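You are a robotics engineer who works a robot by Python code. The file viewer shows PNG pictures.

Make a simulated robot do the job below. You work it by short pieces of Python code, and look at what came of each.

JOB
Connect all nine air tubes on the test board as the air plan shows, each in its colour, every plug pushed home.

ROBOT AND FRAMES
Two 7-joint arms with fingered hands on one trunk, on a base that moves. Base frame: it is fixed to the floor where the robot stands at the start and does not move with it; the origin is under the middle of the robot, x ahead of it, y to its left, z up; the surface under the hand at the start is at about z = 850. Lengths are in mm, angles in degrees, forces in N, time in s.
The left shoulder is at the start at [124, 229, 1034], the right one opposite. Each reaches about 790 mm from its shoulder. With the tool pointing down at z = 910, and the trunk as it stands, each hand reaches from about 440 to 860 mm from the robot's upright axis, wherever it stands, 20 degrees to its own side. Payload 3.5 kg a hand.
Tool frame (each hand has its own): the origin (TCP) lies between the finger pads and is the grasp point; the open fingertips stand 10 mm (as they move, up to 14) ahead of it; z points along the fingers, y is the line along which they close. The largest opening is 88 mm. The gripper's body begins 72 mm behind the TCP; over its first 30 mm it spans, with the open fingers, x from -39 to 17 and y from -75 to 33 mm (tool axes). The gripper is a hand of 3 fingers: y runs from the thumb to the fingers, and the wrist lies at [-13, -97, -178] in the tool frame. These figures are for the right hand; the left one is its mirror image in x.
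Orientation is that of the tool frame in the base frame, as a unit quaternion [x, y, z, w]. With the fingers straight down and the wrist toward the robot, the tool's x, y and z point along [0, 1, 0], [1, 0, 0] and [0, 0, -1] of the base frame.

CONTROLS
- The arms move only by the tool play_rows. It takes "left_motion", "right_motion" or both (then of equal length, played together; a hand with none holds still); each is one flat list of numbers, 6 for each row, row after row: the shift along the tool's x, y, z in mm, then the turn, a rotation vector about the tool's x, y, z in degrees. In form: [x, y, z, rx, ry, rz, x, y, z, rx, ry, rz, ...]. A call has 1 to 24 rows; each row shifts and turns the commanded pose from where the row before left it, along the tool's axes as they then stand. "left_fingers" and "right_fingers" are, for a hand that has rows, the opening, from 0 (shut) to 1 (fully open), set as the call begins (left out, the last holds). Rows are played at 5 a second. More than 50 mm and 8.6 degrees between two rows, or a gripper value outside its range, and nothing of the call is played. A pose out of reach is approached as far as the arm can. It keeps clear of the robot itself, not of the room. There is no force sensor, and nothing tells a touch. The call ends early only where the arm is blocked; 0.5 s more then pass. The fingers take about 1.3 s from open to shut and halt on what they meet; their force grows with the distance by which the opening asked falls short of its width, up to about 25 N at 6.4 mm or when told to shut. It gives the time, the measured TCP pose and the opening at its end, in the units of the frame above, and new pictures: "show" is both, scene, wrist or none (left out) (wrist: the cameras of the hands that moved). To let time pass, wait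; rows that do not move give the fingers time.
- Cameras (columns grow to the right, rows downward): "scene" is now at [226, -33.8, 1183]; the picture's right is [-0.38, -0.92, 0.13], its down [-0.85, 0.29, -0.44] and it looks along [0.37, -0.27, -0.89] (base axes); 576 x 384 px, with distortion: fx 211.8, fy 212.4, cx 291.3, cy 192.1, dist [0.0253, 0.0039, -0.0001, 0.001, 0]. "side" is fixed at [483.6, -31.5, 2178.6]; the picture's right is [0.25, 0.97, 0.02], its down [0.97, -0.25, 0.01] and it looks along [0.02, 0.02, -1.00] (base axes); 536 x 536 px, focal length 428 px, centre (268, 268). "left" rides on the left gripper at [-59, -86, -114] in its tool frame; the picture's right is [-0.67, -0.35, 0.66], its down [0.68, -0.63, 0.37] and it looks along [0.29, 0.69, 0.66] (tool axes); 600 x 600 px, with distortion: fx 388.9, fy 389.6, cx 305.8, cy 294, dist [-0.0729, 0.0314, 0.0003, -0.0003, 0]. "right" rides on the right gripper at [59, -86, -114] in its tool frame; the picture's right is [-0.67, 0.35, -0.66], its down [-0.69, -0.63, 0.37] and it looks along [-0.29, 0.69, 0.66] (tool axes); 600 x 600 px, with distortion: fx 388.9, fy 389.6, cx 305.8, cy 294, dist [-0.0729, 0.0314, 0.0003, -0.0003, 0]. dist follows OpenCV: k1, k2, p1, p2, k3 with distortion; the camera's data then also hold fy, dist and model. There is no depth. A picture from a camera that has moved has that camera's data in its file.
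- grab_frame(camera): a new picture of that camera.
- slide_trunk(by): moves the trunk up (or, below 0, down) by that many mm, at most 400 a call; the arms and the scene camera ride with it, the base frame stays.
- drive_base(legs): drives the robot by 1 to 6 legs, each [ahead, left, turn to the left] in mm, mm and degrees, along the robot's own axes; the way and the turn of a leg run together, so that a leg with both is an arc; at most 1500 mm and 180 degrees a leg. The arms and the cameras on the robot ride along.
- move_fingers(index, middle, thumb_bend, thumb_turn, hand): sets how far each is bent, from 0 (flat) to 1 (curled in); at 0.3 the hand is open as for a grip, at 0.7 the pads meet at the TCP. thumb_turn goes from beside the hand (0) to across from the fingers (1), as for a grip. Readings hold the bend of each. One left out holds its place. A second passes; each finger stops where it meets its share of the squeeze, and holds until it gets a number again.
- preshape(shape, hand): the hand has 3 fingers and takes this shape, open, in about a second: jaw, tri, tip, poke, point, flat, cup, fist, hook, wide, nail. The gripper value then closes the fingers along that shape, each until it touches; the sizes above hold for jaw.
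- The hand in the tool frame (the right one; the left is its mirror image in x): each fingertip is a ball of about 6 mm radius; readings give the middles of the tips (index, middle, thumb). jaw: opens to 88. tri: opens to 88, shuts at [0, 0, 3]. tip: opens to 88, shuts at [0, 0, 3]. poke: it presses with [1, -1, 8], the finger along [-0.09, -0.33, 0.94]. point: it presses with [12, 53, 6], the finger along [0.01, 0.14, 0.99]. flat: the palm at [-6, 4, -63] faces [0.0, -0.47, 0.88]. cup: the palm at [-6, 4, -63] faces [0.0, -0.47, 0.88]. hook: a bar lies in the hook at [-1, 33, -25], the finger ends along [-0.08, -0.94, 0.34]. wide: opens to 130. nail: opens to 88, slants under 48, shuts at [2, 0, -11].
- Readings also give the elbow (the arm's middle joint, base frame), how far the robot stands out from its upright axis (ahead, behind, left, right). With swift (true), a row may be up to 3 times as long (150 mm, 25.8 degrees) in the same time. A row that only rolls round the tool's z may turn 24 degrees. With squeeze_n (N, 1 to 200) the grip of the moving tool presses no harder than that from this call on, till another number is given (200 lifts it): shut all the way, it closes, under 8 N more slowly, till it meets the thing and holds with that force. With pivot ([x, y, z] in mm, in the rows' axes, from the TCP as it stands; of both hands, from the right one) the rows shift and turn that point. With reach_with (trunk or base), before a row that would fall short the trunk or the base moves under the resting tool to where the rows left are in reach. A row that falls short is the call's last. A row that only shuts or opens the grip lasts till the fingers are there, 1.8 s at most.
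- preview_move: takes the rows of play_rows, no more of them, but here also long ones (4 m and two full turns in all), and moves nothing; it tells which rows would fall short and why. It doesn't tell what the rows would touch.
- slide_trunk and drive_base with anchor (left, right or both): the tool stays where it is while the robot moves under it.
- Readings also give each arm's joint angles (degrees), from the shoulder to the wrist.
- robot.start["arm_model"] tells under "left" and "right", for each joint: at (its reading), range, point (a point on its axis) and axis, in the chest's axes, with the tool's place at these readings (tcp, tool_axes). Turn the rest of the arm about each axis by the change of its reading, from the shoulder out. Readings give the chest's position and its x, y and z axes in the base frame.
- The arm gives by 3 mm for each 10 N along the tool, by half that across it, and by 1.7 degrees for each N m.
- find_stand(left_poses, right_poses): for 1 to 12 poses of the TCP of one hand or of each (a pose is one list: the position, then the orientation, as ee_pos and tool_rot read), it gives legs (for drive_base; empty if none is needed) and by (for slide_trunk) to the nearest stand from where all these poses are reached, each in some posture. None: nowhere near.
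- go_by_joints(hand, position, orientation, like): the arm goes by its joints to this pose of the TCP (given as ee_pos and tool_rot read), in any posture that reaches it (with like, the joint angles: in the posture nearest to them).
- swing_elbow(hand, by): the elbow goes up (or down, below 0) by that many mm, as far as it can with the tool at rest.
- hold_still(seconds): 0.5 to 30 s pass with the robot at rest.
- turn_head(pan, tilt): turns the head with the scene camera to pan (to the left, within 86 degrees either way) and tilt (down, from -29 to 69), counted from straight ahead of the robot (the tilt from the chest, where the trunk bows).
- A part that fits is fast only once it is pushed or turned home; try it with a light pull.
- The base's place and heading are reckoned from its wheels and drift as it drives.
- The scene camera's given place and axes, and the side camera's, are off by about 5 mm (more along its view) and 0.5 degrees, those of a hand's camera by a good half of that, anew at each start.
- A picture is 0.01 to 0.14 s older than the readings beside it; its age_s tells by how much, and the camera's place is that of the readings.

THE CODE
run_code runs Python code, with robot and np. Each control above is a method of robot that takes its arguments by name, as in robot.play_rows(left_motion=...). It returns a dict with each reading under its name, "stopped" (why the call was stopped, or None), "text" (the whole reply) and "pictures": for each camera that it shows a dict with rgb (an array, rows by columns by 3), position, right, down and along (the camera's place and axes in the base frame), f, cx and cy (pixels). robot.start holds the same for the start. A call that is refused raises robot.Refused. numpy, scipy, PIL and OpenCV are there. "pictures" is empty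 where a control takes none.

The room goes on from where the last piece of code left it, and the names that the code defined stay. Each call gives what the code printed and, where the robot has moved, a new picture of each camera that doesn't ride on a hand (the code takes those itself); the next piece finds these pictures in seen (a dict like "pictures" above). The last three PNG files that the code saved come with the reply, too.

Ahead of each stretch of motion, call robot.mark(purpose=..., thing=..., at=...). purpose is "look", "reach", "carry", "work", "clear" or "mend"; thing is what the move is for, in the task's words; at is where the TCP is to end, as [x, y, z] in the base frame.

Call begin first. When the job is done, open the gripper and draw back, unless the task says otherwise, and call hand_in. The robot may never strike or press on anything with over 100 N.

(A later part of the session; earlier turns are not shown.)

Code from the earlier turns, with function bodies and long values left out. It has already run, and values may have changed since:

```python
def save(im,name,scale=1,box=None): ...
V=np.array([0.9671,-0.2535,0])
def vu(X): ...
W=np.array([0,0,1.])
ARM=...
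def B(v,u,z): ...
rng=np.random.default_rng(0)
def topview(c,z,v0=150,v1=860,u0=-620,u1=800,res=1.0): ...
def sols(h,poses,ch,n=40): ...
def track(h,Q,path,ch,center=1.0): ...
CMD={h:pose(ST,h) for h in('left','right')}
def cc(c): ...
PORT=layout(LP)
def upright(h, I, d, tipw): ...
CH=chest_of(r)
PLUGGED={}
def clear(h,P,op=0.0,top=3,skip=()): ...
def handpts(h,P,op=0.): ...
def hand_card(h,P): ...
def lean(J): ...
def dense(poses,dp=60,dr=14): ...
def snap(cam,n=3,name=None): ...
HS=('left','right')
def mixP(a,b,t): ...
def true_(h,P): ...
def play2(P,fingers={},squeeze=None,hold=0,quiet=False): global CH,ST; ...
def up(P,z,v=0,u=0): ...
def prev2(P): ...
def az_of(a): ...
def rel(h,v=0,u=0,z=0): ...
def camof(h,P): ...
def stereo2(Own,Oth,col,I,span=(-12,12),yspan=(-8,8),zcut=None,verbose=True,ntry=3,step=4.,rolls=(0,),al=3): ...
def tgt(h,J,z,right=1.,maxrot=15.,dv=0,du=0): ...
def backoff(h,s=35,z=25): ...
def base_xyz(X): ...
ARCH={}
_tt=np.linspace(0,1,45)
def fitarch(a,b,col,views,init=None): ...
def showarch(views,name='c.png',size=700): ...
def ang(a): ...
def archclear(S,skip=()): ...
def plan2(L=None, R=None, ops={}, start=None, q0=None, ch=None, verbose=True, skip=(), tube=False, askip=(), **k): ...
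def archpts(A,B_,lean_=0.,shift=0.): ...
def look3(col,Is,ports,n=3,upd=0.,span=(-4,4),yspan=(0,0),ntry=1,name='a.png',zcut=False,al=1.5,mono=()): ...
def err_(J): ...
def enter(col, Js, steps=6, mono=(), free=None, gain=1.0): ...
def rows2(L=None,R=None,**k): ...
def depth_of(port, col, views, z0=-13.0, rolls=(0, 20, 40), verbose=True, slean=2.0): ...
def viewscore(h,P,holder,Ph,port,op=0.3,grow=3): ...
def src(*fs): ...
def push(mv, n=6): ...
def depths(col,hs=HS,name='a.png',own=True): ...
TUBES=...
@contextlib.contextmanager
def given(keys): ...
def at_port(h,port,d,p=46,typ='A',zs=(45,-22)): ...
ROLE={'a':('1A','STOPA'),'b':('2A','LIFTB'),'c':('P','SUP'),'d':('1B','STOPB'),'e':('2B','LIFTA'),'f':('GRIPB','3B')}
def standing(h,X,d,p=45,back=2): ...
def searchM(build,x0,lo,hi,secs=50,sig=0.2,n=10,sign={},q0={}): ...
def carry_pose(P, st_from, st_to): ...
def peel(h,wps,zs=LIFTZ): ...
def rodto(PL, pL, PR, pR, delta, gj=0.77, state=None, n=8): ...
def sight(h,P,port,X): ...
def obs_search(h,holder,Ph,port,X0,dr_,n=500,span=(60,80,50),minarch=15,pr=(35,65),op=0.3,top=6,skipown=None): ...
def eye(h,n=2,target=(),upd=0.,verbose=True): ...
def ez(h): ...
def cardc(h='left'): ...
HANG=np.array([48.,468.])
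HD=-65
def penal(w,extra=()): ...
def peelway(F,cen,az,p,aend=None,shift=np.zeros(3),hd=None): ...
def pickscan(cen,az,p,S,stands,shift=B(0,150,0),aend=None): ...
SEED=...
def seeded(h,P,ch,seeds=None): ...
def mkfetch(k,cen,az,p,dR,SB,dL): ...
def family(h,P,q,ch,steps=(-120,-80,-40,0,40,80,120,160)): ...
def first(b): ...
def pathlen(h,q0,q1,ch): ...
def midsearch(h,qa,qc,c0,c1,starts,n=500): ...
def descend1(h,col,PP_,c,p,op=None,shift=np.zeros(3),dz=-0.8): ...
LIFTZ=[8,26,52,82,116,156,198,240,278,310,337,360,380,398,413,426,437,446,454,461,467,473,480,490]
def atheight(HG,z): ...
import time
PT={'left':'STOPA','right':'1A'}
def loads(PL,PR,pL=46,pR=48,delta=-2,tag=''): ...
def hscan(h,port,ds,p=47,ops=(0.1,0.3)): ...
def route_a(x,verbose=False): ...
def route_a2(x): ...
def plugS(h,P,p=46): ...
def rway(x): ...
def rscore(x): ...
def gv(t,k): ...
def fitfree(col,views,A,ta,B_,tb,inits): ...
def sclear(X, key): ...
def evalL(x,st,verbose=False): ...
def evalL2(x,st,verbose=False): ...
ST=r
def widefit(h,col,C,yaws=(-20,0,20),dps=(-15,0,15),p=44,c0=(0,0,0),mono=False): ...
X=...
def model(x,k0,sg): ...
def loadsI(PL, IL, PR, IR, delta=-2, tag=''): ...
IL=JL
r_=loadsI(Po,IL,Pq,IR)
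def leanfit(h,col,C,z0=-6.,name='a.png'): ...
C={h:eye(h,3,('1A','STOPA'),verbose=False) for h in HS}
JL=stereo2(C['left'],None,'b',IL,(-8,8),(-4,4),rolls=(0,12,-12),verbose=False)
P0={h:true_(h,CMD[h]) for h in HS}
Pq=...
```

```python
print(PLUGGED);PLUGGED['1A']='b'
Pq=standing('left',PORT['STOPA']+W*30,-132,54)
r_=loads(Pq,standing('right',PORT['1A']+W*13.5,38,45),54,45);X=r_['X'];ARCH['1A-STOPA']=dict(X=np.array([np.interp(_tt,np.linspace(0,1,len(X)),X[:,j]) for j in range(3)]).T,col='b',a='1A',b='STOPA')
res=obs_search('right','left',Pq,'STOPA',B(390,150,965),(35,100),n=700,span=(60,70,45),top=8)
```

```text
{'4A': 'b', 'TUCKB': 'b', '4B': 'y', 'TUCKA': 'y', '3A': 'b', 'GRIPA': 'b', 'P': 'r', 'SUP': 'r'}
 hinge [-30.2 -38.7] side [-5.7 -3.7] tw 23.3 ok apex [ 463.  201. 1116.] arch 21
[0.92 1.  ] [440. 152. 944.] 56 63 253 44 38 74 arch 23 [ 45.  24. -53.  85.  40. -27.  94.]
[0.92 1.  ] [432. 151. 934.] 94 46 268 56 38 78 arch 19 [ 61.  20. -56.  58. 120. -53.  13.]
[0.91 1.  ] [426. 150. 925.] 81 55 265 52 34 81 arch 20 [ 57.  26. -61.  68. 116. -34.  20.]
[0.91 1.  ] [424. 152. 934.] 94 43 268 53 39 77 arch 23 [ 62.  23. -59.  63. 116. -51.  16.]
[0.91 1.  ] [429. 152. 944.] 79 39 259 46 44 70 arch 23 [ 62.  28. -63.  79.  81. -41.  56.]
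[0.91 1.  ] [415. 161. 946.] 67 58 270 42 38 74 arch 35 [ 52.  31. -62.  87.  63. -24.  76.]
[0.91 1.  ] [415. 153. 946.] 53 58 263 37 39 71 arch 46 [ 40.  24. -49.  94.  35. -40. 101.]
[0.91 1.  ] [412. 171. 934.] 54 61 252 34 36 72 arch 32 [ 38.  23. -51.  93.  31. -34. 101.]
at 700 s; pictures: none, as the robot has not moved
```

```python
for X_,d,p in((B(435,138,945),58,50),(B(432,145,945),62,48),(B(435,130,945),64,48),(B(430,150,945),66,46)):
    Po=standing('right',X_,d,p);print(vu(X_),d,p,np.round(viewscore('right',Po,'left',Pq,'STOPA',0.3),2),round(sight('right',Po,'STOPA',ARCH['P-SUP']['X'])),round(sight('right',Po,'STOPA',ARCH['1A-STOPA']['X'])),archclear(handpts('right',Po,0.3)),clear('right',Po,0.3,1))
Po=standing('right',B(430,146,945),62,48)
Pl=upright('left',JL,-133,PORT['STOPA']+W*9)
P,info,q1=plan2([mixP(P0['left'],up(Pl,40,15,8),0.4),up(Pl,40,15,8),Pl],[backoff('right',32,14),mixP(backoff('right',55,22),Po,0.4),Po],ops={'right':0.3,'left':0.1},dr=4,dp=22,skip=('plug1A',),askip=('1A-STOPA',))
```

```text
[434.8 137.9 945. ] 58 50 [  0.43 256.93  45.52  42.49] 70 58 (30.822738132570116, '4B-TUCKA') [('index/plug1A', 31.4)]
[431.8 144.9 945. ] 62 48 [  0.83 256.74  44.59  43.09] 71 57 (31.28537089866215, '1A-STOPA') [('index/plug1A', 30.9)]
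[434.8 129.9 945. ] 64 48 [  0.41 265.15  49.04  41.41] 64 64 (18.497328540938646, '4B-TUCKA') [('index/plug1A', 33.6)]
[429.8 149.9 945. ] 66 46 [  0.96 256.83  44.23  43.59] 72 57 (31.105117808206984, '1A-STOPA') [('index/plug1A', 31.5)]
   left {'err': 0.0, 'mg': 39, 'ez': 1207, 'card': 51, 'self': 267, 'clear': ('thumb/stop', 31.8, 9), 'q': [63, 72, -96, 95, 27, 24, 99], 'arch': (68, 'P-SUP', 9), 'archend': 68}
   right {'err': 0.0, 'mg': 33, 'ez': 1031, 'card': 116, 'self': 110, 'clear': ('index/manifold', 15.5, 1), 'q': [49, 25, -51, 87, 54, -44, 83], 'arch': (23, '3A-GRIPA', 2), 'archend': 36}
   {'gap': (116, 9), 'rows': 9}
at 700 s; pictures: none, as the robot has not moved
```

```python
Po=standing('right',B(428,153,942),66,48);print(viewscore('right',Po,'left',Pq,'STOPA',0.3))
robot.mark(purpose='clear',thing='blue plug in 1A',at=base_xyz(Po[0]))
rows2(None,[rel('right',0,0,-1.5)],fingers={'right':0.3},hold=1,quiet=True);print(ST['right_grip_width'])
P,info,q1=plan2([mixP(P0['left'],up(Pl,40,15,8),0.4),up(Pl,40,15,8),Pl],[backoff('right',32,14),mixP(backoff('right',55,22),Po,0.4),Po],ops={'right':0.3,'left':0.1},dr=4,dp=22,skip=('plug1A',),askip=('1A-STOPA',))
if prev2(P):
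    robot.mark(purpose='carry',thing='blue plug to port STOP A',at=base_xyz(Pl[0]))
    play2(P,fingers={'left':0},squeeze=13);print(cardc(),ST['left_fingertips'])
    Js=look3('b',{'left':JL},PT,3,upd=1.,span=(-12,4),yspan=(-4,4),ntry=2)
    save(np.hstack([Js['left']['pic']['rgb'],Js['left']['pic2']['rgb']]),'b.png')
```

```text
(1.0, np.float64(256.10336706579045), np.float64(43.64184696274341), np.float64(42.3084836186369))
16.5
   left {'err': 0.0, 'mg': 39, 'ez': 1206, 'card': 51, 'self': 267, 'clear': ('thumb/stop', 31.8, 10), 'q': [63, 72, -96, 95, 27, 24, 100], 'arch': (68, 'P-SUP', 10), 'archend': 68}
   right {'err': 0.0, 'mg': 33, 'ez': 1031, 'card': 116, 'self': 110, 'clear': ('index/manifold', 13.9, 1), 'q': [51, 26, -54, 85, 60, -41, 76], 'arch': (23, '3A-GRIPA', 2), 'archend': 38}
   {'gap': (112, 10), 'rows': 10}
every row is in reach
left vu [468.7 275.5 935. ] meas-cmd(vu) [-0.4 -3.1  0.3] rot [ 0.3  0.3 -0.1] w 10.7 q [  68   72 -102   95   34   26   93] elbow [ 432.7  640.3 1221.3] t 703.5 stopped: None
right vu [427.8 150.4 944.1] meas-cmd(vu) [-6.4 -5.3  9.2] rot [0.1 0.5 0.1] w 27.3 q [ 54  28 -59  86  59 -37  80] elbow [   5.1  -40.9 1073.2] t 703.5 stopped: None
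60.448703985674385 [[0.4, 11.8, 3.3], [7.2, -1.6, -48.9], [-1.7, -11.0, 1.9]]
left tip-STOPA [2.  1.  7.8] (coarse [1.1 0.5 8. ] ) lean [0.1 2.9] p 57.1 yaw -4.2 along 3.6 sup [0.8  0.85] med 0.20 true-cmd [-1.  -1.6 -0.8] nfix 3 3
at 704 s; pictures: scene, side, a.png, b.png
```

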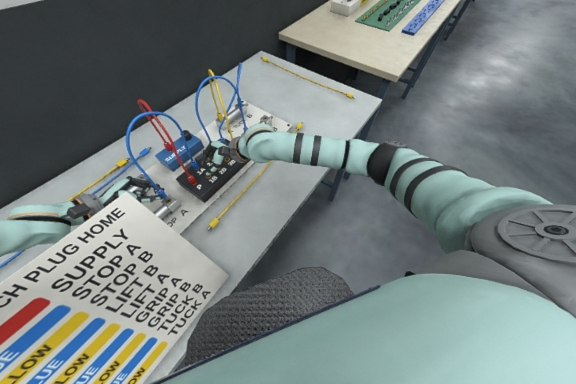

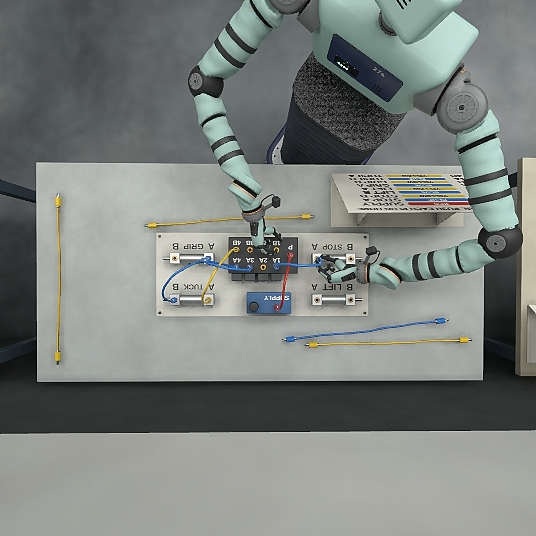

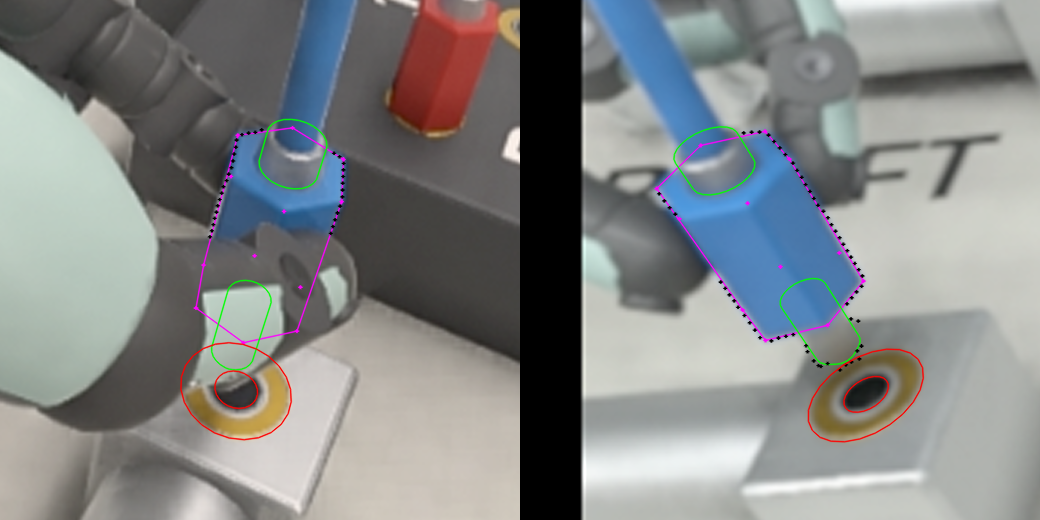

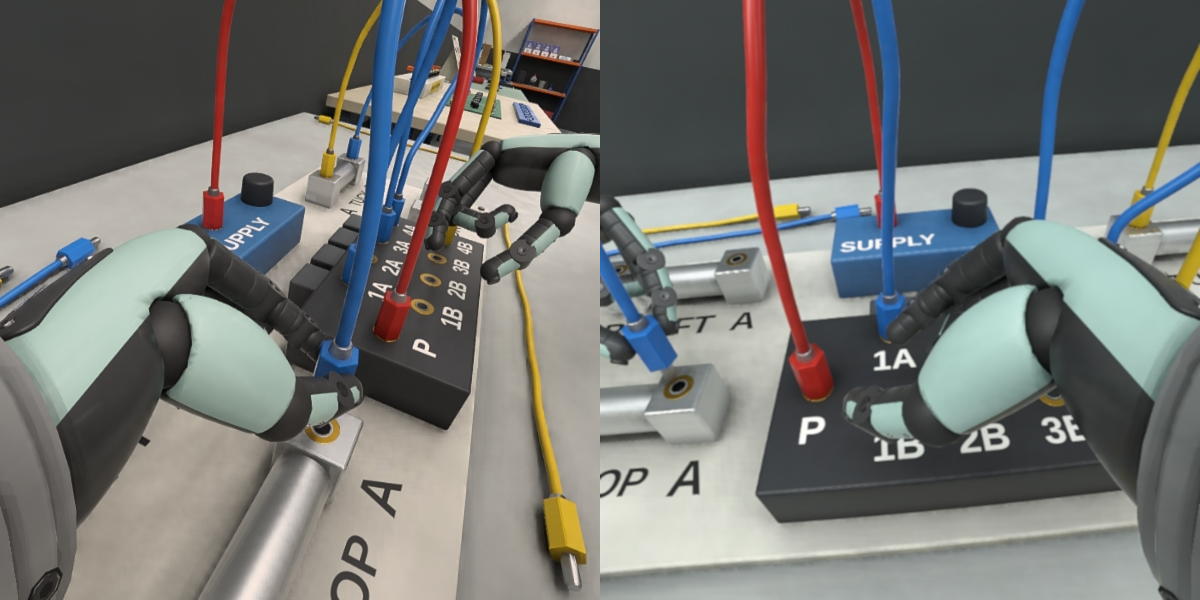

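```python
robot.mark(purpose='work',thing='blue plug into port STOP A',at=base_xyz(tgt('left',Js['left'],-13,1.)[0]))
Js,ok=enter('b',Js,3,free={});print(ok,ST['left_fingertips'],cardc())
```

```text
left hover
left tip-STOPA [-0.7 -1.1  2.6] (coarse [-1.1 -1.1  2.7] ) lean [-0.6 -0.2] p 56.8 yaw -4.6 along 3.3 sup [0.81 0.93] med 0.21 true-cmd [-1.4 -2.7 -0.4] nfix 3 3
   left hover
left tip-STOPA [ 1.2 -0.2  1.3] (coarse [ 0.7 -0.6  1.4] ) lean [ 1.1 -1.4] p 57.2 yaw -2.4 along 3.7 sup [0.85 0.88] med 0.21 true-cmd [-1.1 -2.7 -0.7] nfix 3 4
   left in
left tip-STOPA [-0.1  0.3 -1.1] (coarse [-0.2  0.4 -1.1] ) lean [ 0.7 -0.8] p 57.2 yaw -3.1 along 4.3 sup [0.78 0.91] med 0.21 true-cmd [-1.  -1.8  0.1] nfix 3 3
True [[0.4, 11.8, 3.3], [7.2, -1.6, -48.9], [-0.2, -11.5, 1.9]] 47.094176223706256
at 708 s; pictures: scene, side, a.png
```

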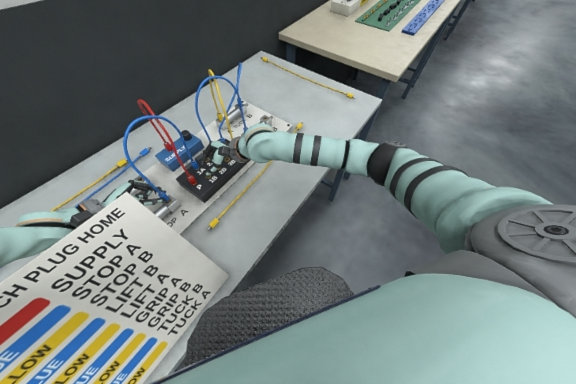

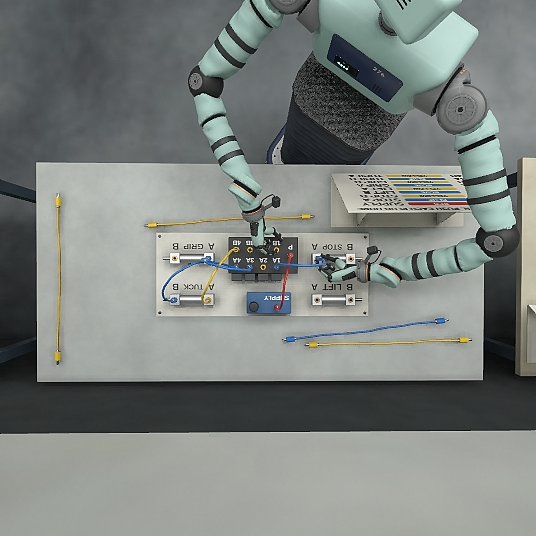

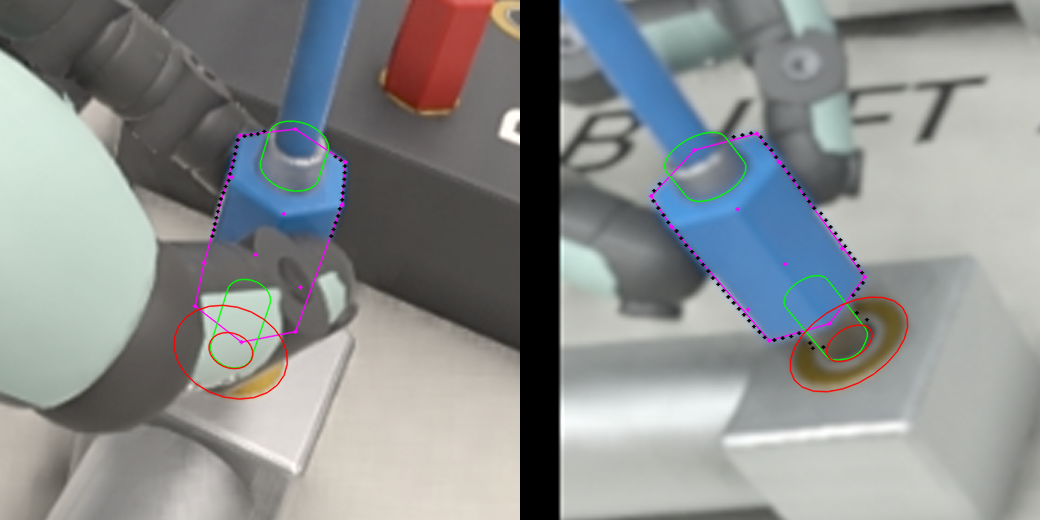

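```python
rows2([rel('left',0.2,-0.2,-2),rel('left',0.3,-0.3,-4.2)],None,quiet=True)
Js=look3('b',Js,PT,3,span=(0,0),zcut=True);e,z,ln=err_(Js['left'])
if z<-3 and ln<4:
    l_=lean(Js['left']);push({'left':(l_[0]*0.4,l_[1]*0.4,17.5)});print(ST['left_fingertips'],cardc())
    D=depths('b',('left',))
```

```text
left tip-STOPA [ 0.3  0.  -3.2] (coarse [ 0.3 -0.4 -3.2] ) lean [ 1.2 -1.4] p 57.3 yaw -2.4 along 2.8 sup [0.77 0.9 ] med 0.15 true-cmd [-0.9 -2.1  0.6] nfix 3 3
left vu [467.5 275.4 909.6] meas-cmd(vu) [ 0.1 -4.3  5.9] rot [-0.2  0.   0.3] w 8.9 q [ 61  68 -98  90  34  31  87] elbow [ 427.4  632.7 1189. ] t 710.2 stopped: None
[[-0.9, 9.9, 2.4], [7.3, -0.5, -50.3], [-3.8, -9.0, 1.9]] 36.05579266348198
STOPA depth 12.7 lean [-0.9  1.5] sup 0.81 med 0.20 [43, 36]
    left true-cmd [-1.  -2.9  4.5] nfix 3 1
at 710 s; pictures: scene, side, a.png
```

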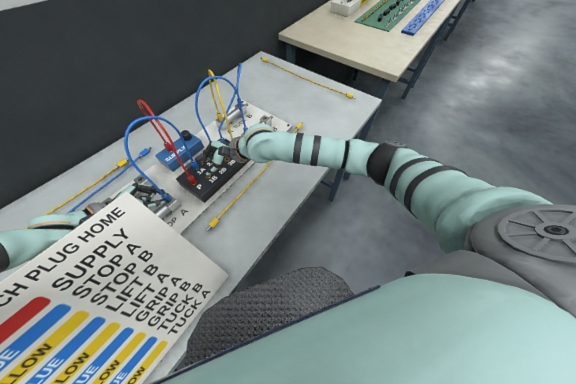

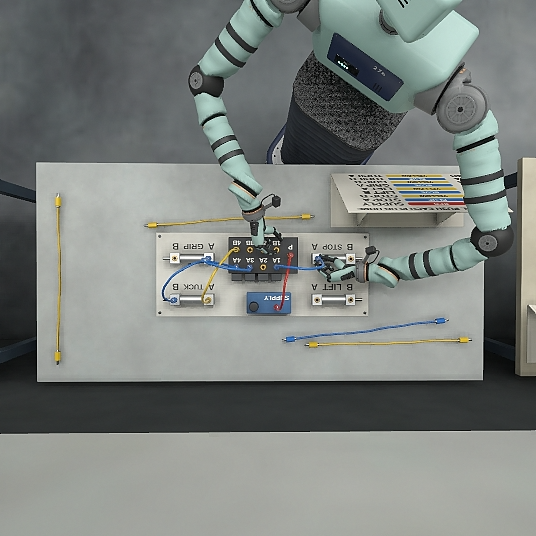

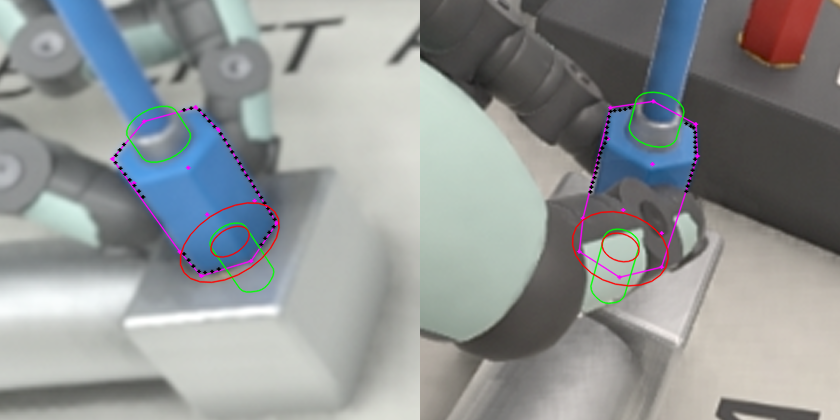

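```python
push({'left':(-0.2,0.3,2.6)},2);D=depths('b',('left',))
if D['left']>12.6:
    rows2([rel('left',0,0,z) for z in(4.5,9,12.5)],None);print(ST['left_fingertips'])
    D=depths('b',('left',))
```

```text
left vu [466.6 276.7 908.4] meas-cmd(vu) [-0.6 -3.3  7.3] rot [-0.2 -0.1  0.4] w 9.0 q [ 60  68 -98  90  34  31  87] elbow [ 430.3  633.8 1189.3] t 710.9 stopped: None
STOPA depth 12.9 lean [-0.8  1.3] sup 0.82 med 0.23 [44, 36]
    left true-cmd [-0.6 -3.2  6.2] nfix 3 1
left vu [466.2 276.9 912.3] meas-cmd(vu) [-1.  -3.1 -1.3] rot [ 0.1  0.1 -0. ] w 8.6 q [ 61  70 -98  92  35  30  87] elbow [ 433.1  635.5 1193. ] t 711.9 stopped: None
[[-0.6, 11.2, 3.9], [7.7, -2.1, -50.2], [-2.2, -10.1, 1.4]]
STOPA depth 13.1 lean [-0.6  0.2] sup 0.83 med 0.31 [40, 28]
    left true-cmd [-1.  -2.1 -2. ] nfix 3 2
at 712 s; pictures: scene, side, a.png
```

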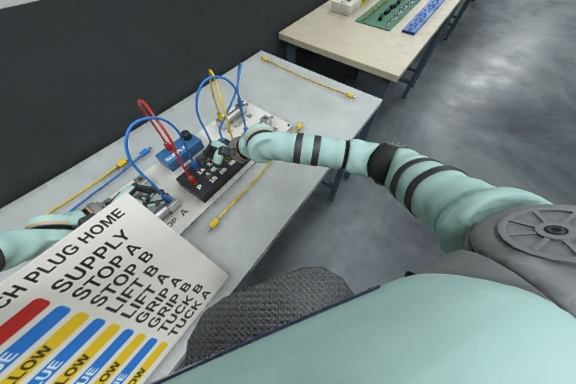

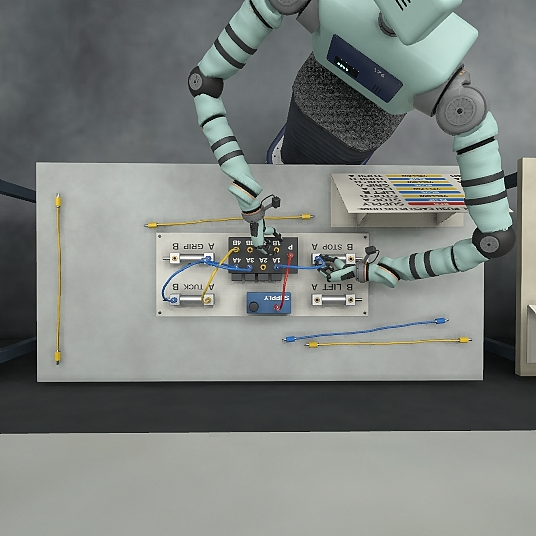

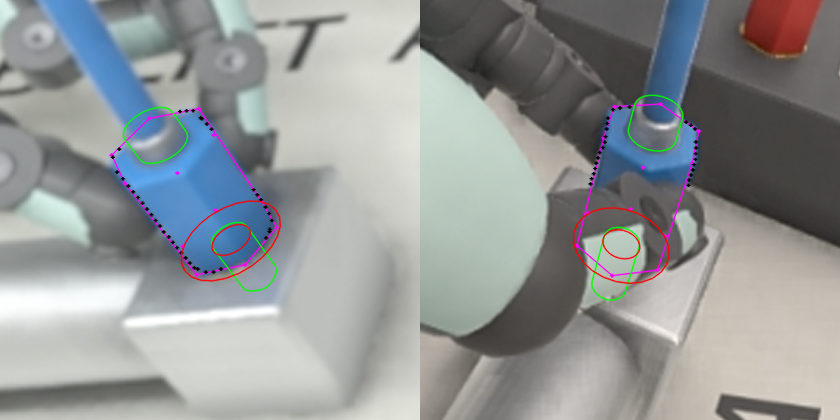

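```python
PLUGGED['STOPA']='b'
c=eye('right',3,('1A','P'),verbose=False);J=depth_of('1A','b',[(c,'own')]);print('1A corner az now',az_of(J['Rw'][:,0])%60)
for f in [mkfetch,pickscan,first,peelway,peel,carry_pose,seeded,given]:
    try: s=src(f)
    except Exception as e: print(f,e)
print(TUBES,ROLE,LIFTZ,SEED)
```

```text
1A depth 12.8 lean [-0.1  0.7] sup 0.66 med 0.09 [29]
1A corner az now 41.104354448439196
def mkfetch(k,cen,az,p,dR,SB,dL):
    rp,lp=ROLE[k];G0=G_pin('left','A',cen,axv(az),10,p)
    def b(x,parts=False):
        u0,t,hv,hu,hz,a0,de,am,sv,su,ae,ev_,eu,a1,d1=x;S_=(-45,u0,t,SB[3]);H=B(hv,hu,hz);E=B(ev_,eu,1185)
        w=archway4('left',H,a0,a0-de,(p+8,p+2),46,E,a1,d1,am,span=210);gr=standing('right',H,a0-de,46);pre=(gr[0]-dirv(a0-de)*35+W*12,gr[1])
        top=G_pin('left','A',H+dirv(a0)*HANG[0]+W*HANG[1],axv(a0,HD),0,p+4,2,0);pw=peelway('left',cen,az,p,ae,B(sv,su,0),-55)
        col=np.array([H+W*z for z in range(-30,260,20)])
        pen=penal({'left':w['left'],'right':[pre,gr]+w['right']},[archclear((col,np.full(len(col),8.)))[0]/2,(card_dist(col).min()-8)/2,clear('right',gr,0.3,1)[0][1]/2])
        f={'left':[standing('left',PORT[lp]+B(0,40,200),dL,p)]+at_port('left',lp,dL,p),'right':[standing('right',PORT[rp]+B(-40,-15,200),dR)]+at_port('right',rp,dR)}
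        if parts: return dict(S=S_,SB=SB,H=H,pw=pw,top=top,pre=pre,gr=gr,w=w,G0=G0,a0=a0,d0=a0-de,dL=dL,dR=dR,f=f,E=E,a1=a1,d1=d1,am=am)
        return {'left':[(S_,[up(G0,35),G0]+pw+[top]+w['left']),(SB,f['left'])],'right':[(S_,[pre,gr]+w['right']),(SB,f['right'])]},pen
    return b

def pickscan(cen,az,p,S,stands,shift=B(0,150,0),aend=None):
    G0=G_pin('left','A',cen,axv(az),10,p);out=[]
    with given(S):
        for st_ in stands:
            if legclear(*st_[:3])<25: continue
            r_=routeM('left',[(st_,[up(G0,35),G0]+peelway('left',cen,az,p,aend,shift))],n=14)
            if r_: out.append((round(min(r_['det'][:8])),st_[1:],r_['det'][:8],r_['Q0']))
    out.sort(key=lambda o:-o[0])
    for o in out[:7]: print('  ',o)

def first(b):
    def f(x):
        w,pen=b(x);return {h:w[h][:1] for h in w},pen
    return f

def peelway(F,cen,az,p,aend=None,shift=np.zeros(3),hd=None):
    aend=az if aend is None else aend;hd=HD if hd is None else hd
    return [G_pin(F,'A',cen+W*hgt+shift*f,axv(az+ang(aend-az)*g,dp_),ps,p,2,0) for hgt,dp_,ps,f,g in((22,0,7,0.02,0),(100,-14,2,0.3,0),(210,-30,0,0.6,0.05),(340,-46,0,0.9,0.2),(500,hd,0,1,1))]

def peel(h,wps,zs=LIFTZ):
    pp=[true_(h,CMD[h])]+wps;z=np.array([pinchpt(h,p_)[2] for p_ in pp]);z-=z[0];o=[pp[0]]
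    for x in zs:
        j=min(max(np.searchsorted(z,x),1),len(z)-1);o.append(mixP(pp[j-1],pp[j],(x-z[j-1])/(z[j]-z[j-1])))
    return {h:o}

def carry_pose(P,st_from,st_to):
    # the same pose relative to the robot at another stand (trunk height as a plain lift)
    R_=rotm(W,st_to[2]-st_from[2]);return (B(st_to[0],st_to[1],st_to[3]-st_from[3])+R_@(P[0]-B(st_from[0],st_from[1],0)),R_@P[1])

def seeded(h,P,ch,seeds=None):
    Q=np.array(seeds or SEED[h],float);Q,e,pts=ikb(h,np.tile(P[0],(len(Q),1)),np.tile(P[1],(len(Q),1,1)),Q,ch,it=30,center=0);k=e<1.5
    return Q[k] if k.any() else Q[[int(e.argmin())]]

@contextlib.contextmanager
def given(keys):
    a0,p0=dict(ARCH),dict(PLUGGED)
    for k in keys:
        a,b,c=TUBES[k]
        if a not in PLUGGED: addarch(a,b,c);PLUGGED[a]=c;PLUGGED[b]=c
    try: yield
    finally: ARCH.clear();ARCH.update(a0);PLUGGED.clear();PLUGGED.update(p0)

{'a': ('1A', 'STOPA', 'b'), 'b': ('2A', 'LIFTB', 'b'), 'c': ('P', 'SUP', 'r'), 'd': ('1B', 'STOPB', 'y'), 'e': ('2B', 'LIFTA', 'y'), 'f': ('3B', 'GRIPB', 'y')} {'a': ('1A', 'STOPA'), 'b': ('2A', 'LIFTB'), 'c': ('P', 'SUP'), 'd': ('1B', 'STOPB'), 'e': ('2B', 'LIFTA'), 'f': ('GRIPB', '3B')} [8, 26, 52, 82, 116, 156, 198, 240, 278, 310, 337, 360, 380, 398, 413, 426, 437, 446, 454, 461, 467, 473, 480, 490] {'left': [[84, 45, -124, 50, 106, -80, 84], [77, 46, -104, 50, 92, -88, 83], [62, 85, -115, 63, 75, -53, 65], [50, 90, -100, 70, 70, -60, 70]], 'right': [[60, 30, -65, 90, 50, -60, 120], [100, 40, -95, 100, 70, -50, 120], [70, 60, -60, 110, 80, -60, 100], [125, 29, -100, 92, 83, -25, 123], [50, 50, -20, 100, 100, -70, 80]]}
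at 712 s; pictures: none, as the robot has not moved
```

```python
sc=snap('scene',4);sd=snap('side',4);C={h:eye(h,3,('STOPA','1B'),verbose=False) for h in HS}
fitarch('1A','STOPA','b',[sd,sc,C['right']],ARCH['1A-STOPA']['X']);fitarch('P','SUP','r',[sd,sc,C['right'],C['left']],ARCH['P-SUP']['X'])
showarch([sd,sc])
for k_ in('1A-STOPA','P-SUP'): print(k_,[vu(x).round().astype(int).tolist() for x in ARCH[k_]['X'][::4]])
hscan('right','2A',range(-10,51,10));hscan('left','LIFTB',range(-170,-89,20))
```

```text
1A STOPA cost 130 apex [ 488.5  203.3 1112.2]
P SUP cost 439 apex [ 531.5  162.2 1106.8]
1A-STOPA [[490, 150, 928], [489, 147, 970], [487, 144, 1015], [486, 147, 1059], [486, 164, 1093], [488, 195, 1111], [488, 228, 1107], [485, 255, 1083], [479, 268, 1048], [472, 271, 1008], [466, 272, 966], [464, 274, 926]]
P-SUP [[454, 192, 928], [455, 191, 966], [456, 187, 1005], [459, 181, 1042], [471, 175, 1075], [496, 170, 1099], [532, 162, 1107], [568, 152, 1095], [592, 144, 1064], [602, 142, 1021], [608, 146, 974], [610, 150, 931]]
right 2A -10 [(('thumb/plug1A', 11.5), 1, 'P-SUP'), (('thumb/plug1A', 3.6), -3, 'P-SUP'), (('thumb/plug1A', -0.7), -3, 'P-SUP')] 61
right 2A 0 [(('thumb/plug1A', 13.0), 1, 'P-SUP'), (('thumb/plug1A', 8.7), -5, 'P-SUP'), (('thumb/plug1A', 2.0), -5, 'P-SUP')] 74
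right 2A 10 [(('index/plug3A', 13.5), 9, 'P-SUP'), (('index/plug3A', 6.1), 5, 'P-SUP'), (('index/plug3A', -0.3), 5, 'P-SUP')] 95
right 2A 20 [(('index/plug3A', 13.1), 7, '3A-GRIPA'), (('index/plug3A', 2.1), 7, '3A-GRIPA'), (('index/plug3A', -1.9), 2, '3A-GRIPA')] 121
right 2A 30 [(('index/plug3A', 13.1), 3, '3A-GRIPA'), (('index/plug3A', -0.5), 3, '3A-GRIPA'), (('index/plug3A', -2.2), -3, '3A-GRIPA')] 142
right 2A 40 [(('middle/plug3A', 11.3), -1, '3A-GRIPA'), (('index/plug3A', -1.0), -2, '3A-GRIPA'), (('index/plug3A', -2.0), -5, '3A-GRIPA')] 155
right 2A 50 [(('middle/plug3A', 9.5), -7, '3A-GRIPA'), (('middle/plug3A', -5.5), -8, '3A-GRIPA'), (('middle/plug3A', -5.5), -11, '3A-GRIPA')] 171
left LIFTB -170 [(('index/lift', 30.7), 146, '1A-STOPA'), (('index/lift', 8.9), 147, '1A-STOPA'), (('index/lift', 8.9), 144, '1A-STOPA')] 260
left LIFTB -150 [(('index/lift', 30.7), 150, '1A-STOPA'), (('index/lift', 8.9), 151, '1A-STOPA'), (('index/lift', 8.9), 151, '1A-STOPA')] 222
left LIFTB -130 [(('index/lift', 30.7), 151, '1A-STOPA'), (('index/lift', 8.9), 152, '1A-STOPA'), (('index/lift', 8.9), 151, '1A-STOPA')] 185
left LIFTB -110 [(('index/lift', 30.7), 147, '1A-STOPA'), (('index/lift', 8.9), 148, '1A-STOPA'), (('index/lift', 9.3), 144, '1A-STOPA')] 153
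left LIFTB -90 [(('index/lift', 30.7), 132, '1A-STOPA'), (('index/lift', 8.9), 130, '1A-STOPA'), (('index/lift', 9.7), 130, '1A-STOPA')] 123
at 712 s; pictures: c.png
```

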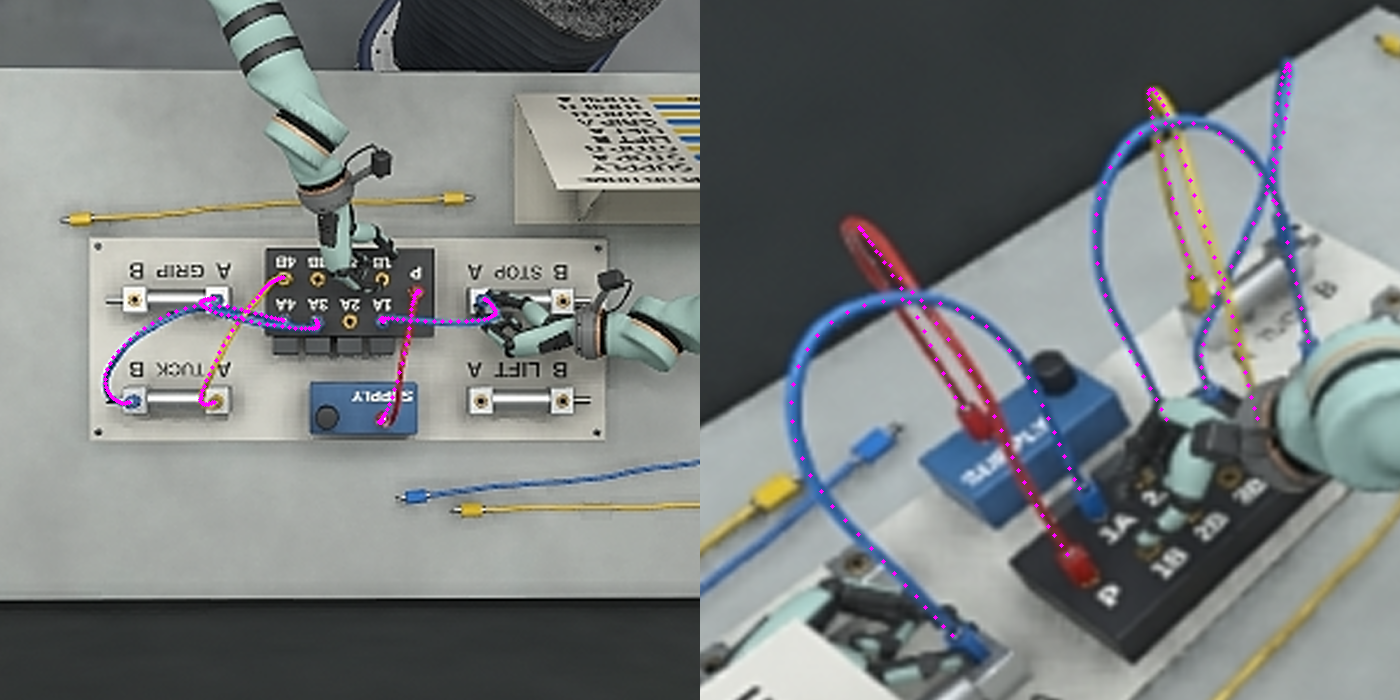

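```python
from scipy.optimize import minimize
NS=30;DSg=440/NS;EIg=150.**3
class Tube:
    def __init__(s,A,B_,tw0=0.,X=None,ta=None,tb=None):
        s.set(A,B_,tw0,ta,tb);X=archpts(A,B_) if X is None else X;sl=np.r_[0,np.cumsum(np.linalg.norm(np.diff(X,axis=0),axis=1))]
        Y=np.array([np.interp(np.linspace(sl[0],sl[-1],NS+1),sl,X[:,j]) for j in range(3)]).T;t=np.diff(Y,axis=0);s.t=t/np.linalg.norm(t,axis=1)[:,None];s.lam=np.zeros(3)
    def set(s,A,B_,tw0,ta=None,tb=None):
        s.ta=W*1. if ta is None else ta;s.tb=W*1. if tb is None else tb;s.A=A+18*s.ta;s.B=B_+18*s.tb;r=(B_-A)*[1,1,0];s.r=r/np.linalg.norm(r);s.tw0=np.radians(tw0)
    def X(s,t=None): return s.A+np.vstack([np.zeros(3),np.cumsum(s.t if t is None else t,0)*DSg])
_M3=np.zeros((3*NS+1,NS+1))
for i in range(3*NS+1):
    j=min(i//3,NS-1);f=i/3-j;_M3[i,j]=1-f;_M3[i,j+1]=f
def relax(TS,static=None,gj=2.,it=250,outer=2,KC=60.,KP=40.,RR=9.):
    n=len(TS)
    def E(x,info=False):
        v=x.reshape(n,NS,3);nr=np.linalg.norm(v,axis=2)[...,None];t=v/nr;e=0;gt=np.zeros_like(t);gX=np.zeros((n,NS+1,3));XS=[];out=[]
        for k,s in enumerate(TS):
            T=np.vstack([s.ta,t[k],-s.tb]);kk=np.r_[2,np.ones(NS-1),2]*EIg/DSg;e+=kk@(1-(T[:-1]*T[1:]).sum(1));gt[k]-=kk[:-1,None]*T[:-2]+kk[1:,None]*T[2:]
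            cr=np.cross(T[:-1],T[1:]);dt=(T[:-1]*T[1:]).sum(1);th=s.tw0+SGN*2*np.arctan2(cr@s.r,1+T[:-1]@s.r+T[1:]@s.r+dt).sum();m=gj*EIg/440*th;e+=0.5*m*th
            kb=cr/(1+dt)[:,None];gt[k]+=-SGN*m*(kb[:-1]+kb[1:])*SG2
            X=s.X(t[k]);XS.append(X);e+=DSg*X[1:,2].sum();gX[k,1:,2]+=DSg;d=X[-1]-s.B;e+=s.lam@d+0.5*KP*d@d;gX[k,-1]+=s.lam+KP*d
            out.append(dict(d=d,tw=m/1e3,MA=2*EIg/DSg*np.cross(s.ta,t[k,0])/1e3,MB=2*EIg/DSg*np.cross(s.tb,-t[k,-1])/1e3))
        D3=[_M3@X for X in XS];con=[]
        for i in range(n):
            for j in range(i+1,n+(static is not None)):
                Y=D3[j] if j<n else static;d2=(D3[i]**2).sum(1)[:,None]+(Y**2).sum(1)[None]-2*D3[i]@Y.T;a,b=np.nonzero(d2<RR*RR)
                if len(a):
                    dv=D3[i][a]-Y[b];ds=np.linalg.norm(dv,axis=1);pn=RR-ds;e+=0.5*KC*pn@pn;f=-KC*(pn/ds)[:,None]*dv;gX[i]+=_M3[a].T@f
                    if j<n: gX[j]-=_M3[b].T@f
                    con.append((i,j,vu(D3[i][a].mean(0)).round().astype(int).tolist(),round(np.linalg.norm(f.sum(0)))))
        if info: return out,con,t
        gt+=np.cumsum(gX[:,:0:-1],1)[:,::-1]*DSg;g=(gt-t*(gt*t).sum(2)[...,None])/nr
        return e/1e5,g.ravel()/1e5
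    x=np.array([s.t for s in TS]).ravel()
    if it==0: return E,x
    for o in range(outer):
        x=minimize(E,x,jac=True,method='L-BFGS-B',options=dict(maxiter=it,maxcor=30,ftol=1e-11)).x;out,con,t=E(x,True)
        for k,s in enumerate(TS): s.t=t[k];s.lam=s.lam+KP*out[k]['d']
    return out,con
SGN,SG2=1,1
ta_=Tube(PORT['1A']+W*13.5,PORT['STOPA']+W*13.5,120,ARCH['1A-STOPA']['X'])
for SG2 in(1,-1):
    E_,x=relax([ta_],it=0);e0,g=E_(x);dx=rng.normal(0,1e-6,len(x));print(SG2,(E_(x+dx)[0]-e0)/(g@dx))
```

```text
1 0.9999099559978434
-1 -0.33305366287491944
at 712 s; pictures: none, as the robot has not moved
```

```python
SG2=1
def dev(T_,key): X=_M3@T_.X();return float(np.sqrt((np.linalg.norm(X[:,None]-ARCH[key]['X'][None],axis=2).min(1)**2).mean()))
r_=loads(standing('left',PORT['STOPA']+W*13.5,-133,45),standing('right',PORT['1A']+W*13.5,40,45),45,45);print([vu(x).round().astype(int).tolist() for x in r_['X'][::4]])
t0=time.time()
for SGN in(1,-1):
    ta_=Tube(PORT['1A']+W*13.5,PORT['STOPA']+W*13.5,120,ARCH['1A-STOPA']['X']);o,c_=relax([ta_],it=600);print(SGN,o,dev(ta_,'1A-STOPA'),[vu(x).round().astype(int).tolist() for x in ta_.X()[::3]])
print(time.time()-t0)
```

```text
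hinge [-34.7 -34.4] side [-7.4 -2.7] tw 23.3 ok apex [ 479.  213. 1109.] arch -6
[[464, 273, 926], [477, 280, 1004], [486, 263, 1080], [475, 194, 1106], [472, 147, 1046], [486, 148, 968]]
1 [{'d': array([-0.23847649,  0.39541648,  0.38304881]), 'tw': np.float64(23.357185587094367), 'MA': array([ 9.5017201, 24.2963569, -0.       ]), 'MB': array([ -9.61226351, -25.19704033,   0.        ])}] 21.61516964195715 [[490, 150, 928], [496, 149, 972], [505, 150, 1014], [508, 158, 1058], [498, 179, 1094], [475, 212, 1109], [452, 245, 1093], [443, 266, 1056], [447, 274, 1013], [458, 274, 970], [464, 274, 926]]
-1 [{'d': array([0.27576621, 0.36993066, 0.38313795]), 'tw': np.float64(23.356762831923387), 'MA': array([  7.08915371, -25.10730587,   0.        ]), 'MB': array([-7.11203631, 26.01353791,  0.        ])}] 10.648419104245164 [[490, 150, 928], [485, 147, 972], [476, 144, 1014], [470, 150, 1058], [471, 173, 1094], [478, 213, 1109], [486, 252, 1093], [486, 275, 1056], [479, 280, 1013], [469, 277, 970], [464, 274, 926]]
0.0695798397064209
at 712 s; pictures: none, as the robot has not moved
```

```python
SGN=-1;import copy
def standing_tubes(keys):
    TS=[]
    for k_ in keys:
        A_=ARCH[k_];b_=None
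        for tw in([A_['tw']] if 'tw' in A_ else range(-180,181,20)):
            T_=Tube(PORT[A_['a']]+W*13.5,PORT[A_['b']]+W*13.5,tw,A_['X']);relax([T_],it=600);d=dev(T_,k_)
            if b_ is None or d<b_[0]: b_=(d,tw,T_)
        print(k_,'twist',b_[1],'dev %.1f'%b_[0]);T_=b_[2];T_.t=Tube(PORT[A_['a']]+W*13.5,PORT[A_['b']]+W*13.5,0,A_['X']).t;TS.append(T_)
    return TS
TS0=standing_tubes(['P-SUP','1A-STOPA']);TS0[1].tw0=np.radians(110)
o,c_=relax(TS0,it=600,KC=150);print(c_,[dev(T_,k_) for T_,k_ in zip(TS0,['P-SUP','1A-STOPA'])])
def lay(TS0,way,tw,show=(-1,),gj=2.,step=4.):
    # way: [(right plug centre,left plug centre)], tw: twist as a function of the chord's azimuth (left to right)
    TS=copy.deepcopy(TS0);A,B_=way[0];T_=Tube(A,B_,tw(az_of(A-B_)));relax([T_],it=600);TS.append(T_);res=[]
    for (A0,B0),(A1,B1) in zip(way,way[1:]):
        for f in np.linspace(0,1,int(max(np.linalg.norm(A1-A0),np.linalg.norm(B1-B0))/step)+2)[1:]:
            A,B_=A0+(A1-A0)*f,B0+(B1-B0)*f;T_.set(A,B_,tw(az_of(A-B_)));o,c_=relax(TS,it=120,outer=1,KC=150)
        o,c_=relax(TS,it=400,KC=150);res.append((copy.deepcopy(TS),o[-1],c_))
        print('  R',vu(A).round(),'L',vu(B_).round(),'pull on top R',vu(np.cross(o[-1]['MA'],W))[:2].round(),'L',vu(np.cross(o[-1]['MB'],W))[:2].round(),'tw %.0f'%o[-1]['tw'],c_)
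    return res
A,B_=PORT['2A']+W*30,PORT['LIFTB']+W*30
for tw0 in(-60,0,60):
    print('twist',tw0);t0=time.time()
    res=lay(TS0,[(A+W*100,B_+W*100),(A+W*40,B_+W*40),(A,B_),(A-W*17,B_-W*17)],lambda ch:tw0+2*ang(ch+110.5))
    for T_ in res[-1][0]: print('      ',[vu(x).round().astype(int).tolist() for x in T_.X()[::3]])
    print(time.time()-t0)
```

```text
P-SUP twist -20 dev 8.9
1A-STOPA twist 60 dev 8.9
[] [8.904320638863593, 9.88935740239202]
twist -60
  R [490. 110. 966.] L [588. 376. 965.] pull on top R [ 6. 21.] L [-10. -23.] tw -16 [(0, 2, [517, 189, 1102], 60)]
  R [490. 110. 926.] L [588. 376. 925.] pull on top R [-9. 25.] L [-24. -28.] tw -15 [(0, 2, [493, 209, 1067], 362)]
  R [490. 110. 910.] L [588. 376. 908.] pull on top R [-14.  25.] L [-28. -29.] tw -15 [(0, 2, [482, 198, 1045], 466), (1, 2, [471, 145, 1011], 101)]
       [[454, 192, 928], [457, 193, 972], [468, 196, 1014], [487, 198, 1054], [515, 196, 1088], [554, 189, 1105], [594, 176, 1095], [618, 164, 1061], [622, 155, 1018], [615, 151, 975], [610, 150, 932]]
       [[490, 150, 928], [483, 147, 971], [470, 145, 1013], [459, 151, 1055], [456, 174, 1092], [461, 214, 1108], [470, 253, 1093], [475, 276, 1057], [473, 281, 1013], [468, 277, 970], [464, 274, 926]]
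       [[490, 110, 928], [486, 117, 970], [480, 138, 1008], [475, 171, 1037], [478, 212, 1052], [493, 253, 1054], [515, 290, 1046], [539, 322, 1028], [563, 349, 1003], [581, 368, 968], [588, 376, 926]]
1.6188018321990967
twist 0
  R [490. 110. 966.] L [588. 376. 965.] pull on top R [ 6. 22.] L [-10. -23.] tw 0 [(0, 2, [518, 189, 1102], 65)]
  R [490. 110. 926.] L [588. 376. 925.] pull on top R [-9. 28.] L [-24. -25.] tw 1 [(0, 2, [496, 211, 1068], 370)]
  R [490. 110. 910.] L [588. 376. 908.] pull on top R [-12.  28.] L [-28. -25.] tw 1 [(0, 2, [486, 208, 1048], 466), (1, 2, [472, 145, 1011], 86)]
       [[454, 192, 928], [458, 195, 972], [469, 202, 1013], [489, 209, 1052], [518, 210, 1085], [557, 203, 1102], [597, 188, 1092], [620, 171, 1060], [623, 159, 1018], [616, 152, 975], [610, 150, 932]]
       [[490, 150, 928], [484, 147, 971], [472, 145, 1014], [462, 151, 1056], [459, 174, 1092], [465, 214, 1108], [473, 254, 1093], [477, 276, 1056], [474, 281, 1013], [468, 277, 970], [464, 274, 926]]
       [[490, 110, 928], [487, 118, 970], [481, 140, 1008], [478, 173, 1036], [481, 213, 1053], [496, 254, 1056], [517, 292, 1048], [540, 324, 1030], [563, 350, 1004], [581, 369, 968], [588, 376, 926]]
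1.5618207454681396
twist 60
  R [490. 110. 966.] L [588. 376. 965.] pull on top R [ 6. 22.] L [-10. -23.] tw 16 [(0, 2, [519, 189, 1102], 67)]
  R [490. 110. 926.] L [588. 376. 925.] pull on top R [-4. 31.] L [-21. -23.] tw 16 [(0, 2, [506, 224, 1073], 386)]
  R [490. 110. 910.] L [588. 376. 908.] pull on top R [-11.  33.] L [-28. -22.] tw 17 [(0, 2, [487, 210, 1047], 478), (1, 2, [474, 145, 1006], 87)]
       [[454, 192, 928], [458, 195, 972], [470, 204, 1013], [490, 211, 1051], [519, 213, 1084], [559, 206, 1101], [598, 191, 1092], [621, 173, 1059], [624, 160, 1018], [616, 152, 975], [610, 150, 932]]
       [[490, 150, 928], [484, 147, 971], [472, 144, 1014], [462, 150, 1056], [460, 174, 1092], [466, 214, 1108], [474, 253, 1093], [477, 276, 1056], [474, 281, 1013], [468, 277, 970], [464, 274, 926]]
       [[490, 110, 928], [487, 119, 970], [482, 142, 1007], [478, 175, 1035], [482, 215, 1053], [497, 256, 1057], [518, 294, 1050], [541, 327, 1032], [564, 352, 1004], [581, 369, 968], [588, 376, 926]]
1.5829322338104248
at 712 s; pictures: none, as the robot has not moved
```

```python
def mkobs(port,PRh,delta_free=True,keys=None,pL=48,pR=46):
    keys=keys or list(ARCH)
    def ev(x,st,verbose=False):
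        Po=standing('left',B(*x[:3]),x[3],x[4]);r_=rodto(Po,pL,PRh,pR,x[5],2.,state=st,n=2)
        if r_['err']>0.01: return -1e9,None
        X=r_['X'];ac=min(sclear(X[3:-3],k_) for k_ in keys);v_,dist,az,dip=viewscore('left',Po,'right',PRh,port,0.1);sg=sight('left',Po,port,X)
        own=camof('right',PRh)['position'];ro=PORT[port]-own;r2=PORT[port]-camof('left',Po)['position'];verg=np.degrees(np.arccos(ro@r2/np.linalg.norm(ro)/np.linalg.norm(r2)))
        hc=min(archclear(handpts('left',Po,0.1))[0],hand_card('left',Po)-10,clear('left',Po,0.1,1)[0][1]-25)
        c_=0.008*r_['hinge'][1]**2+0.008*r_['hinge'][0]**2+0.04*r_['side'][1]**2+0.03*r_['side'][0]**2+0.015*r_['tw']**2+0.15*max(0,8-ac)**2+60*(1-v_)+0.5*max(0,15-sg)+0.06*(dist-320)+0.5*max(0,15-hc)+0.2*max(0,50-verg)+x_pen(x)
        if verbose: print(np.round(x),'hinge',r_['hinge'].round(1),'side',r_['side'].round(1),'tw %.1f arch %.0f view %.2f dist %.0f az %.0f dip %.0f verg %.0f sight %.0f hand %.0f cost %.1f'%(r_['tw'],ac,v_,dist,az,dip,verg,sg,hc,c_))
        return -c_,r_['state']
    return ev
def optobs(ev,PRh,x,lo,hi,secs=25,pL=48,pR=46):
    x=np.array(x,float);st=rodto(standing('left',B(*x[:3]),x[3],x[4]),pL,PRh,pR,x[5],2.,n=12)['state'];s,st=ev(x,st);t0=time.time()
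    while time.time()-t0<secs:
        y=np.clip(x+rng.normal(0,1,6)*[14,14,14,6,3,8]*rng.choice([0.4,1,2]),lo,hi);t,s2=ev(y,st)
        if t>s: x,s,st=y,t,s2
    ev(x,st,True);return x
x_pen=lambda x:0.
PRh=standing('right',PORT['2A']+W*30,13,46);ev=mkobs('2A',PRh)
for x0 in([570,300,1000,-150,50,80],[610,250,1010,-165,50,60]):
    xo=optobs(ev,PRh,x0,[500,200,945,-185,40,20],[680,400,1100,-115,58,100],25)
```

```text
[ 637.  211.  945. -150.   58.   20.] hinge [-2.8 -9.2] side [-0.5  2.6] tw 1.4 arch 12 view 0.98 dist 314 az -128 dip 32 verg 57 sight 84 hand 17 cost 1.8
[ 661.  200.  945. -173.   58.   25.] hinge [ 0.4 -5.7] side [-1.6  1.1] tw 2.5 arch 15 view 1.00 dist 337 az -142 dip 29 verg 66 sight 90 hand 22 cost 1.5
at 712 s; pictures: none, as the robot has not moved
```

```python
def b_ports(x):
    u0,t,hh,ov,ou,oz,od,op_,dL,dR=x;SB=(-46,u0,t,hh);Po=standing('left',B(ov,ou,oz),od,op_);PRh=standing('right',PORT['2A']+W*30,dR,46)
    v_,dist,az,dip=viewscore('left',Po,'right',PRh,'2A',0.1);sp=np.hypot(ov-490,ou-110);X=handpts('left',Po,0.1)
    pen=min(40-100*(1-v_)-0.1*max(0,dist-320)-0.3*max(0,sp-215),archclear(X)[0]+10,clear('left',Po,0.1,1)[0][1]-12,860-(X[0]@V+X[1]).max())
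    return {'left':[(SB,[up(Po,180),Po,standing('left',PORT['LIFTB']+W*75,dL,48)]+at_port('left','LIFTB',dL,48))],'right':[(SB,[standing('right',PORT['2A']+B(-30,0,230),dR)]+at_port('right','2A',dR))]},pen
for x0 in([432,-24,230,620,240,970,-150,52,-125,13],[380,-30,200,590,290,990,-150,50,-130,13]):
    best=searchM(b_ports,x0,[300,-50,200,540,190,945,-175,42,-145,10],[480,-10,330,670,330,1030,-130,58,-105,16],secs=28)
```

```text
170 tries; score 18 [480, -38, 202, 604, 293, 962, -139, 58, -116, 10] pen 21 (mg,ez,card,self,err,q2,q6,arch)
   left [24, 124, 20, 148, 30, 70, 85, 161, 18] [98, 59, -122, 53, -140, -63, -12] -> [68, 67, -106, 77, -119, -19, -78]
   right [14, 72, 57, 86, 30, 16, 61, 65, 65] [83, 30, -65, 86, 59, -92, 160] -> [58, 8, -55, 55, 14, -62, 147]
146 tries; score 25 [432, -30, 200, 590, 259, 985, -138, 55, -114, 15] pen 30 (mg,ez,card,self,err,q2,q6,arch)
   left [21, 134, 26, 140, 30, 61, 88, 137, 22] [104, 49, -126, 49, -138, -65, -8] -> [74, 61, -112, 73, -122, -23, -71]
   right [24, 47, 65, 72, 30, 20, 43, 70, 73] [63, 24, -39, 98, 50, -111, 151] -> [45, 11, -41, 72, 9, -70, 138]
at 712 s; pictures: none, as the robot has not moved
```

```python
import os;print(os.cpu_count(),len(os.sched_getaffinity(0)))
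save(topview(cc(sd)|{'rgb':sd['rgb']},858,160,850,-600,800,1.0),'a.png')
print(HANG,HD,ARM['left']['rng'].round().tolist());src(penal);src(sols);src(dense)
```

```text
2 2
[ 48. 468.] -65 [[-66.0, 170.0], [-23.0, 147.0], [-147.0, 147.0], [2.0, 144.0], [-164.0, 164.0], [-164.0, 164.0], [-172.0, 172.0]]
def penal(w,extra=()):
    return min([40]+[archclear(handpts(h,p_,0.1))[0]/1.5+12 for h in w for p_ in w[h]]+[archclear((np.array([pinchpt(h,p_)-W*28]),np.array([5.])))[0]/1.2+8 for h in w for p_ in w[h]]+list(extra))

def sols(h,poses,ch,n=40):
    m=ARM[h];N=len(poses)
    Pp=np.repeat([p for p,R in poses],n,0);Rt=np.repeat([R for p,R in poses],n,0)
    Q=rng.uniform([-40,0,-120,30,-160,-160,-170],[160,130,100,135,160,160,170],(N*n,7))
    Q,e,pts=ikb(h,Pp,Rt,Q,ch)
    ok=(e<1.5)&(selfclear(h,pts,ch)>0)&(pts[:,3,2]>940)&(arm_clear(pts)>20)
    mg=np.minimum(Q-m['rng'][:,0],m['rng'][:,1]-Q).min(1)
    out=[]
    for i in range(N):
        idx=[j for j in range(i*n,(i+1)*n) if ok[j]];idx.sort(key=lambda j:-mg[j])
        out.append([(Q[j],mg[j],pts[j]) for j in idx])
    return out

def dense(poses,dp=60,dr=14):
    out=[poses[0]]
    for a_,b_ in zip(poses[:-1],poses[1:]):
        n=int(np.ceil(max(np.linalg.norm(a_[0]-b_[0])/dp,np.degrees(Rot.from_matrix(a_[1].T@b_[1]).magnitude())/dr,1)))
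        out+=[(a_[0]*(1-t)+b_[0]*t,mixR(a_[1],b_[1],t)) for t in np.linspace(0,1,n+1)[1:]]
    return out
at 712 s; pictures: a.png
```

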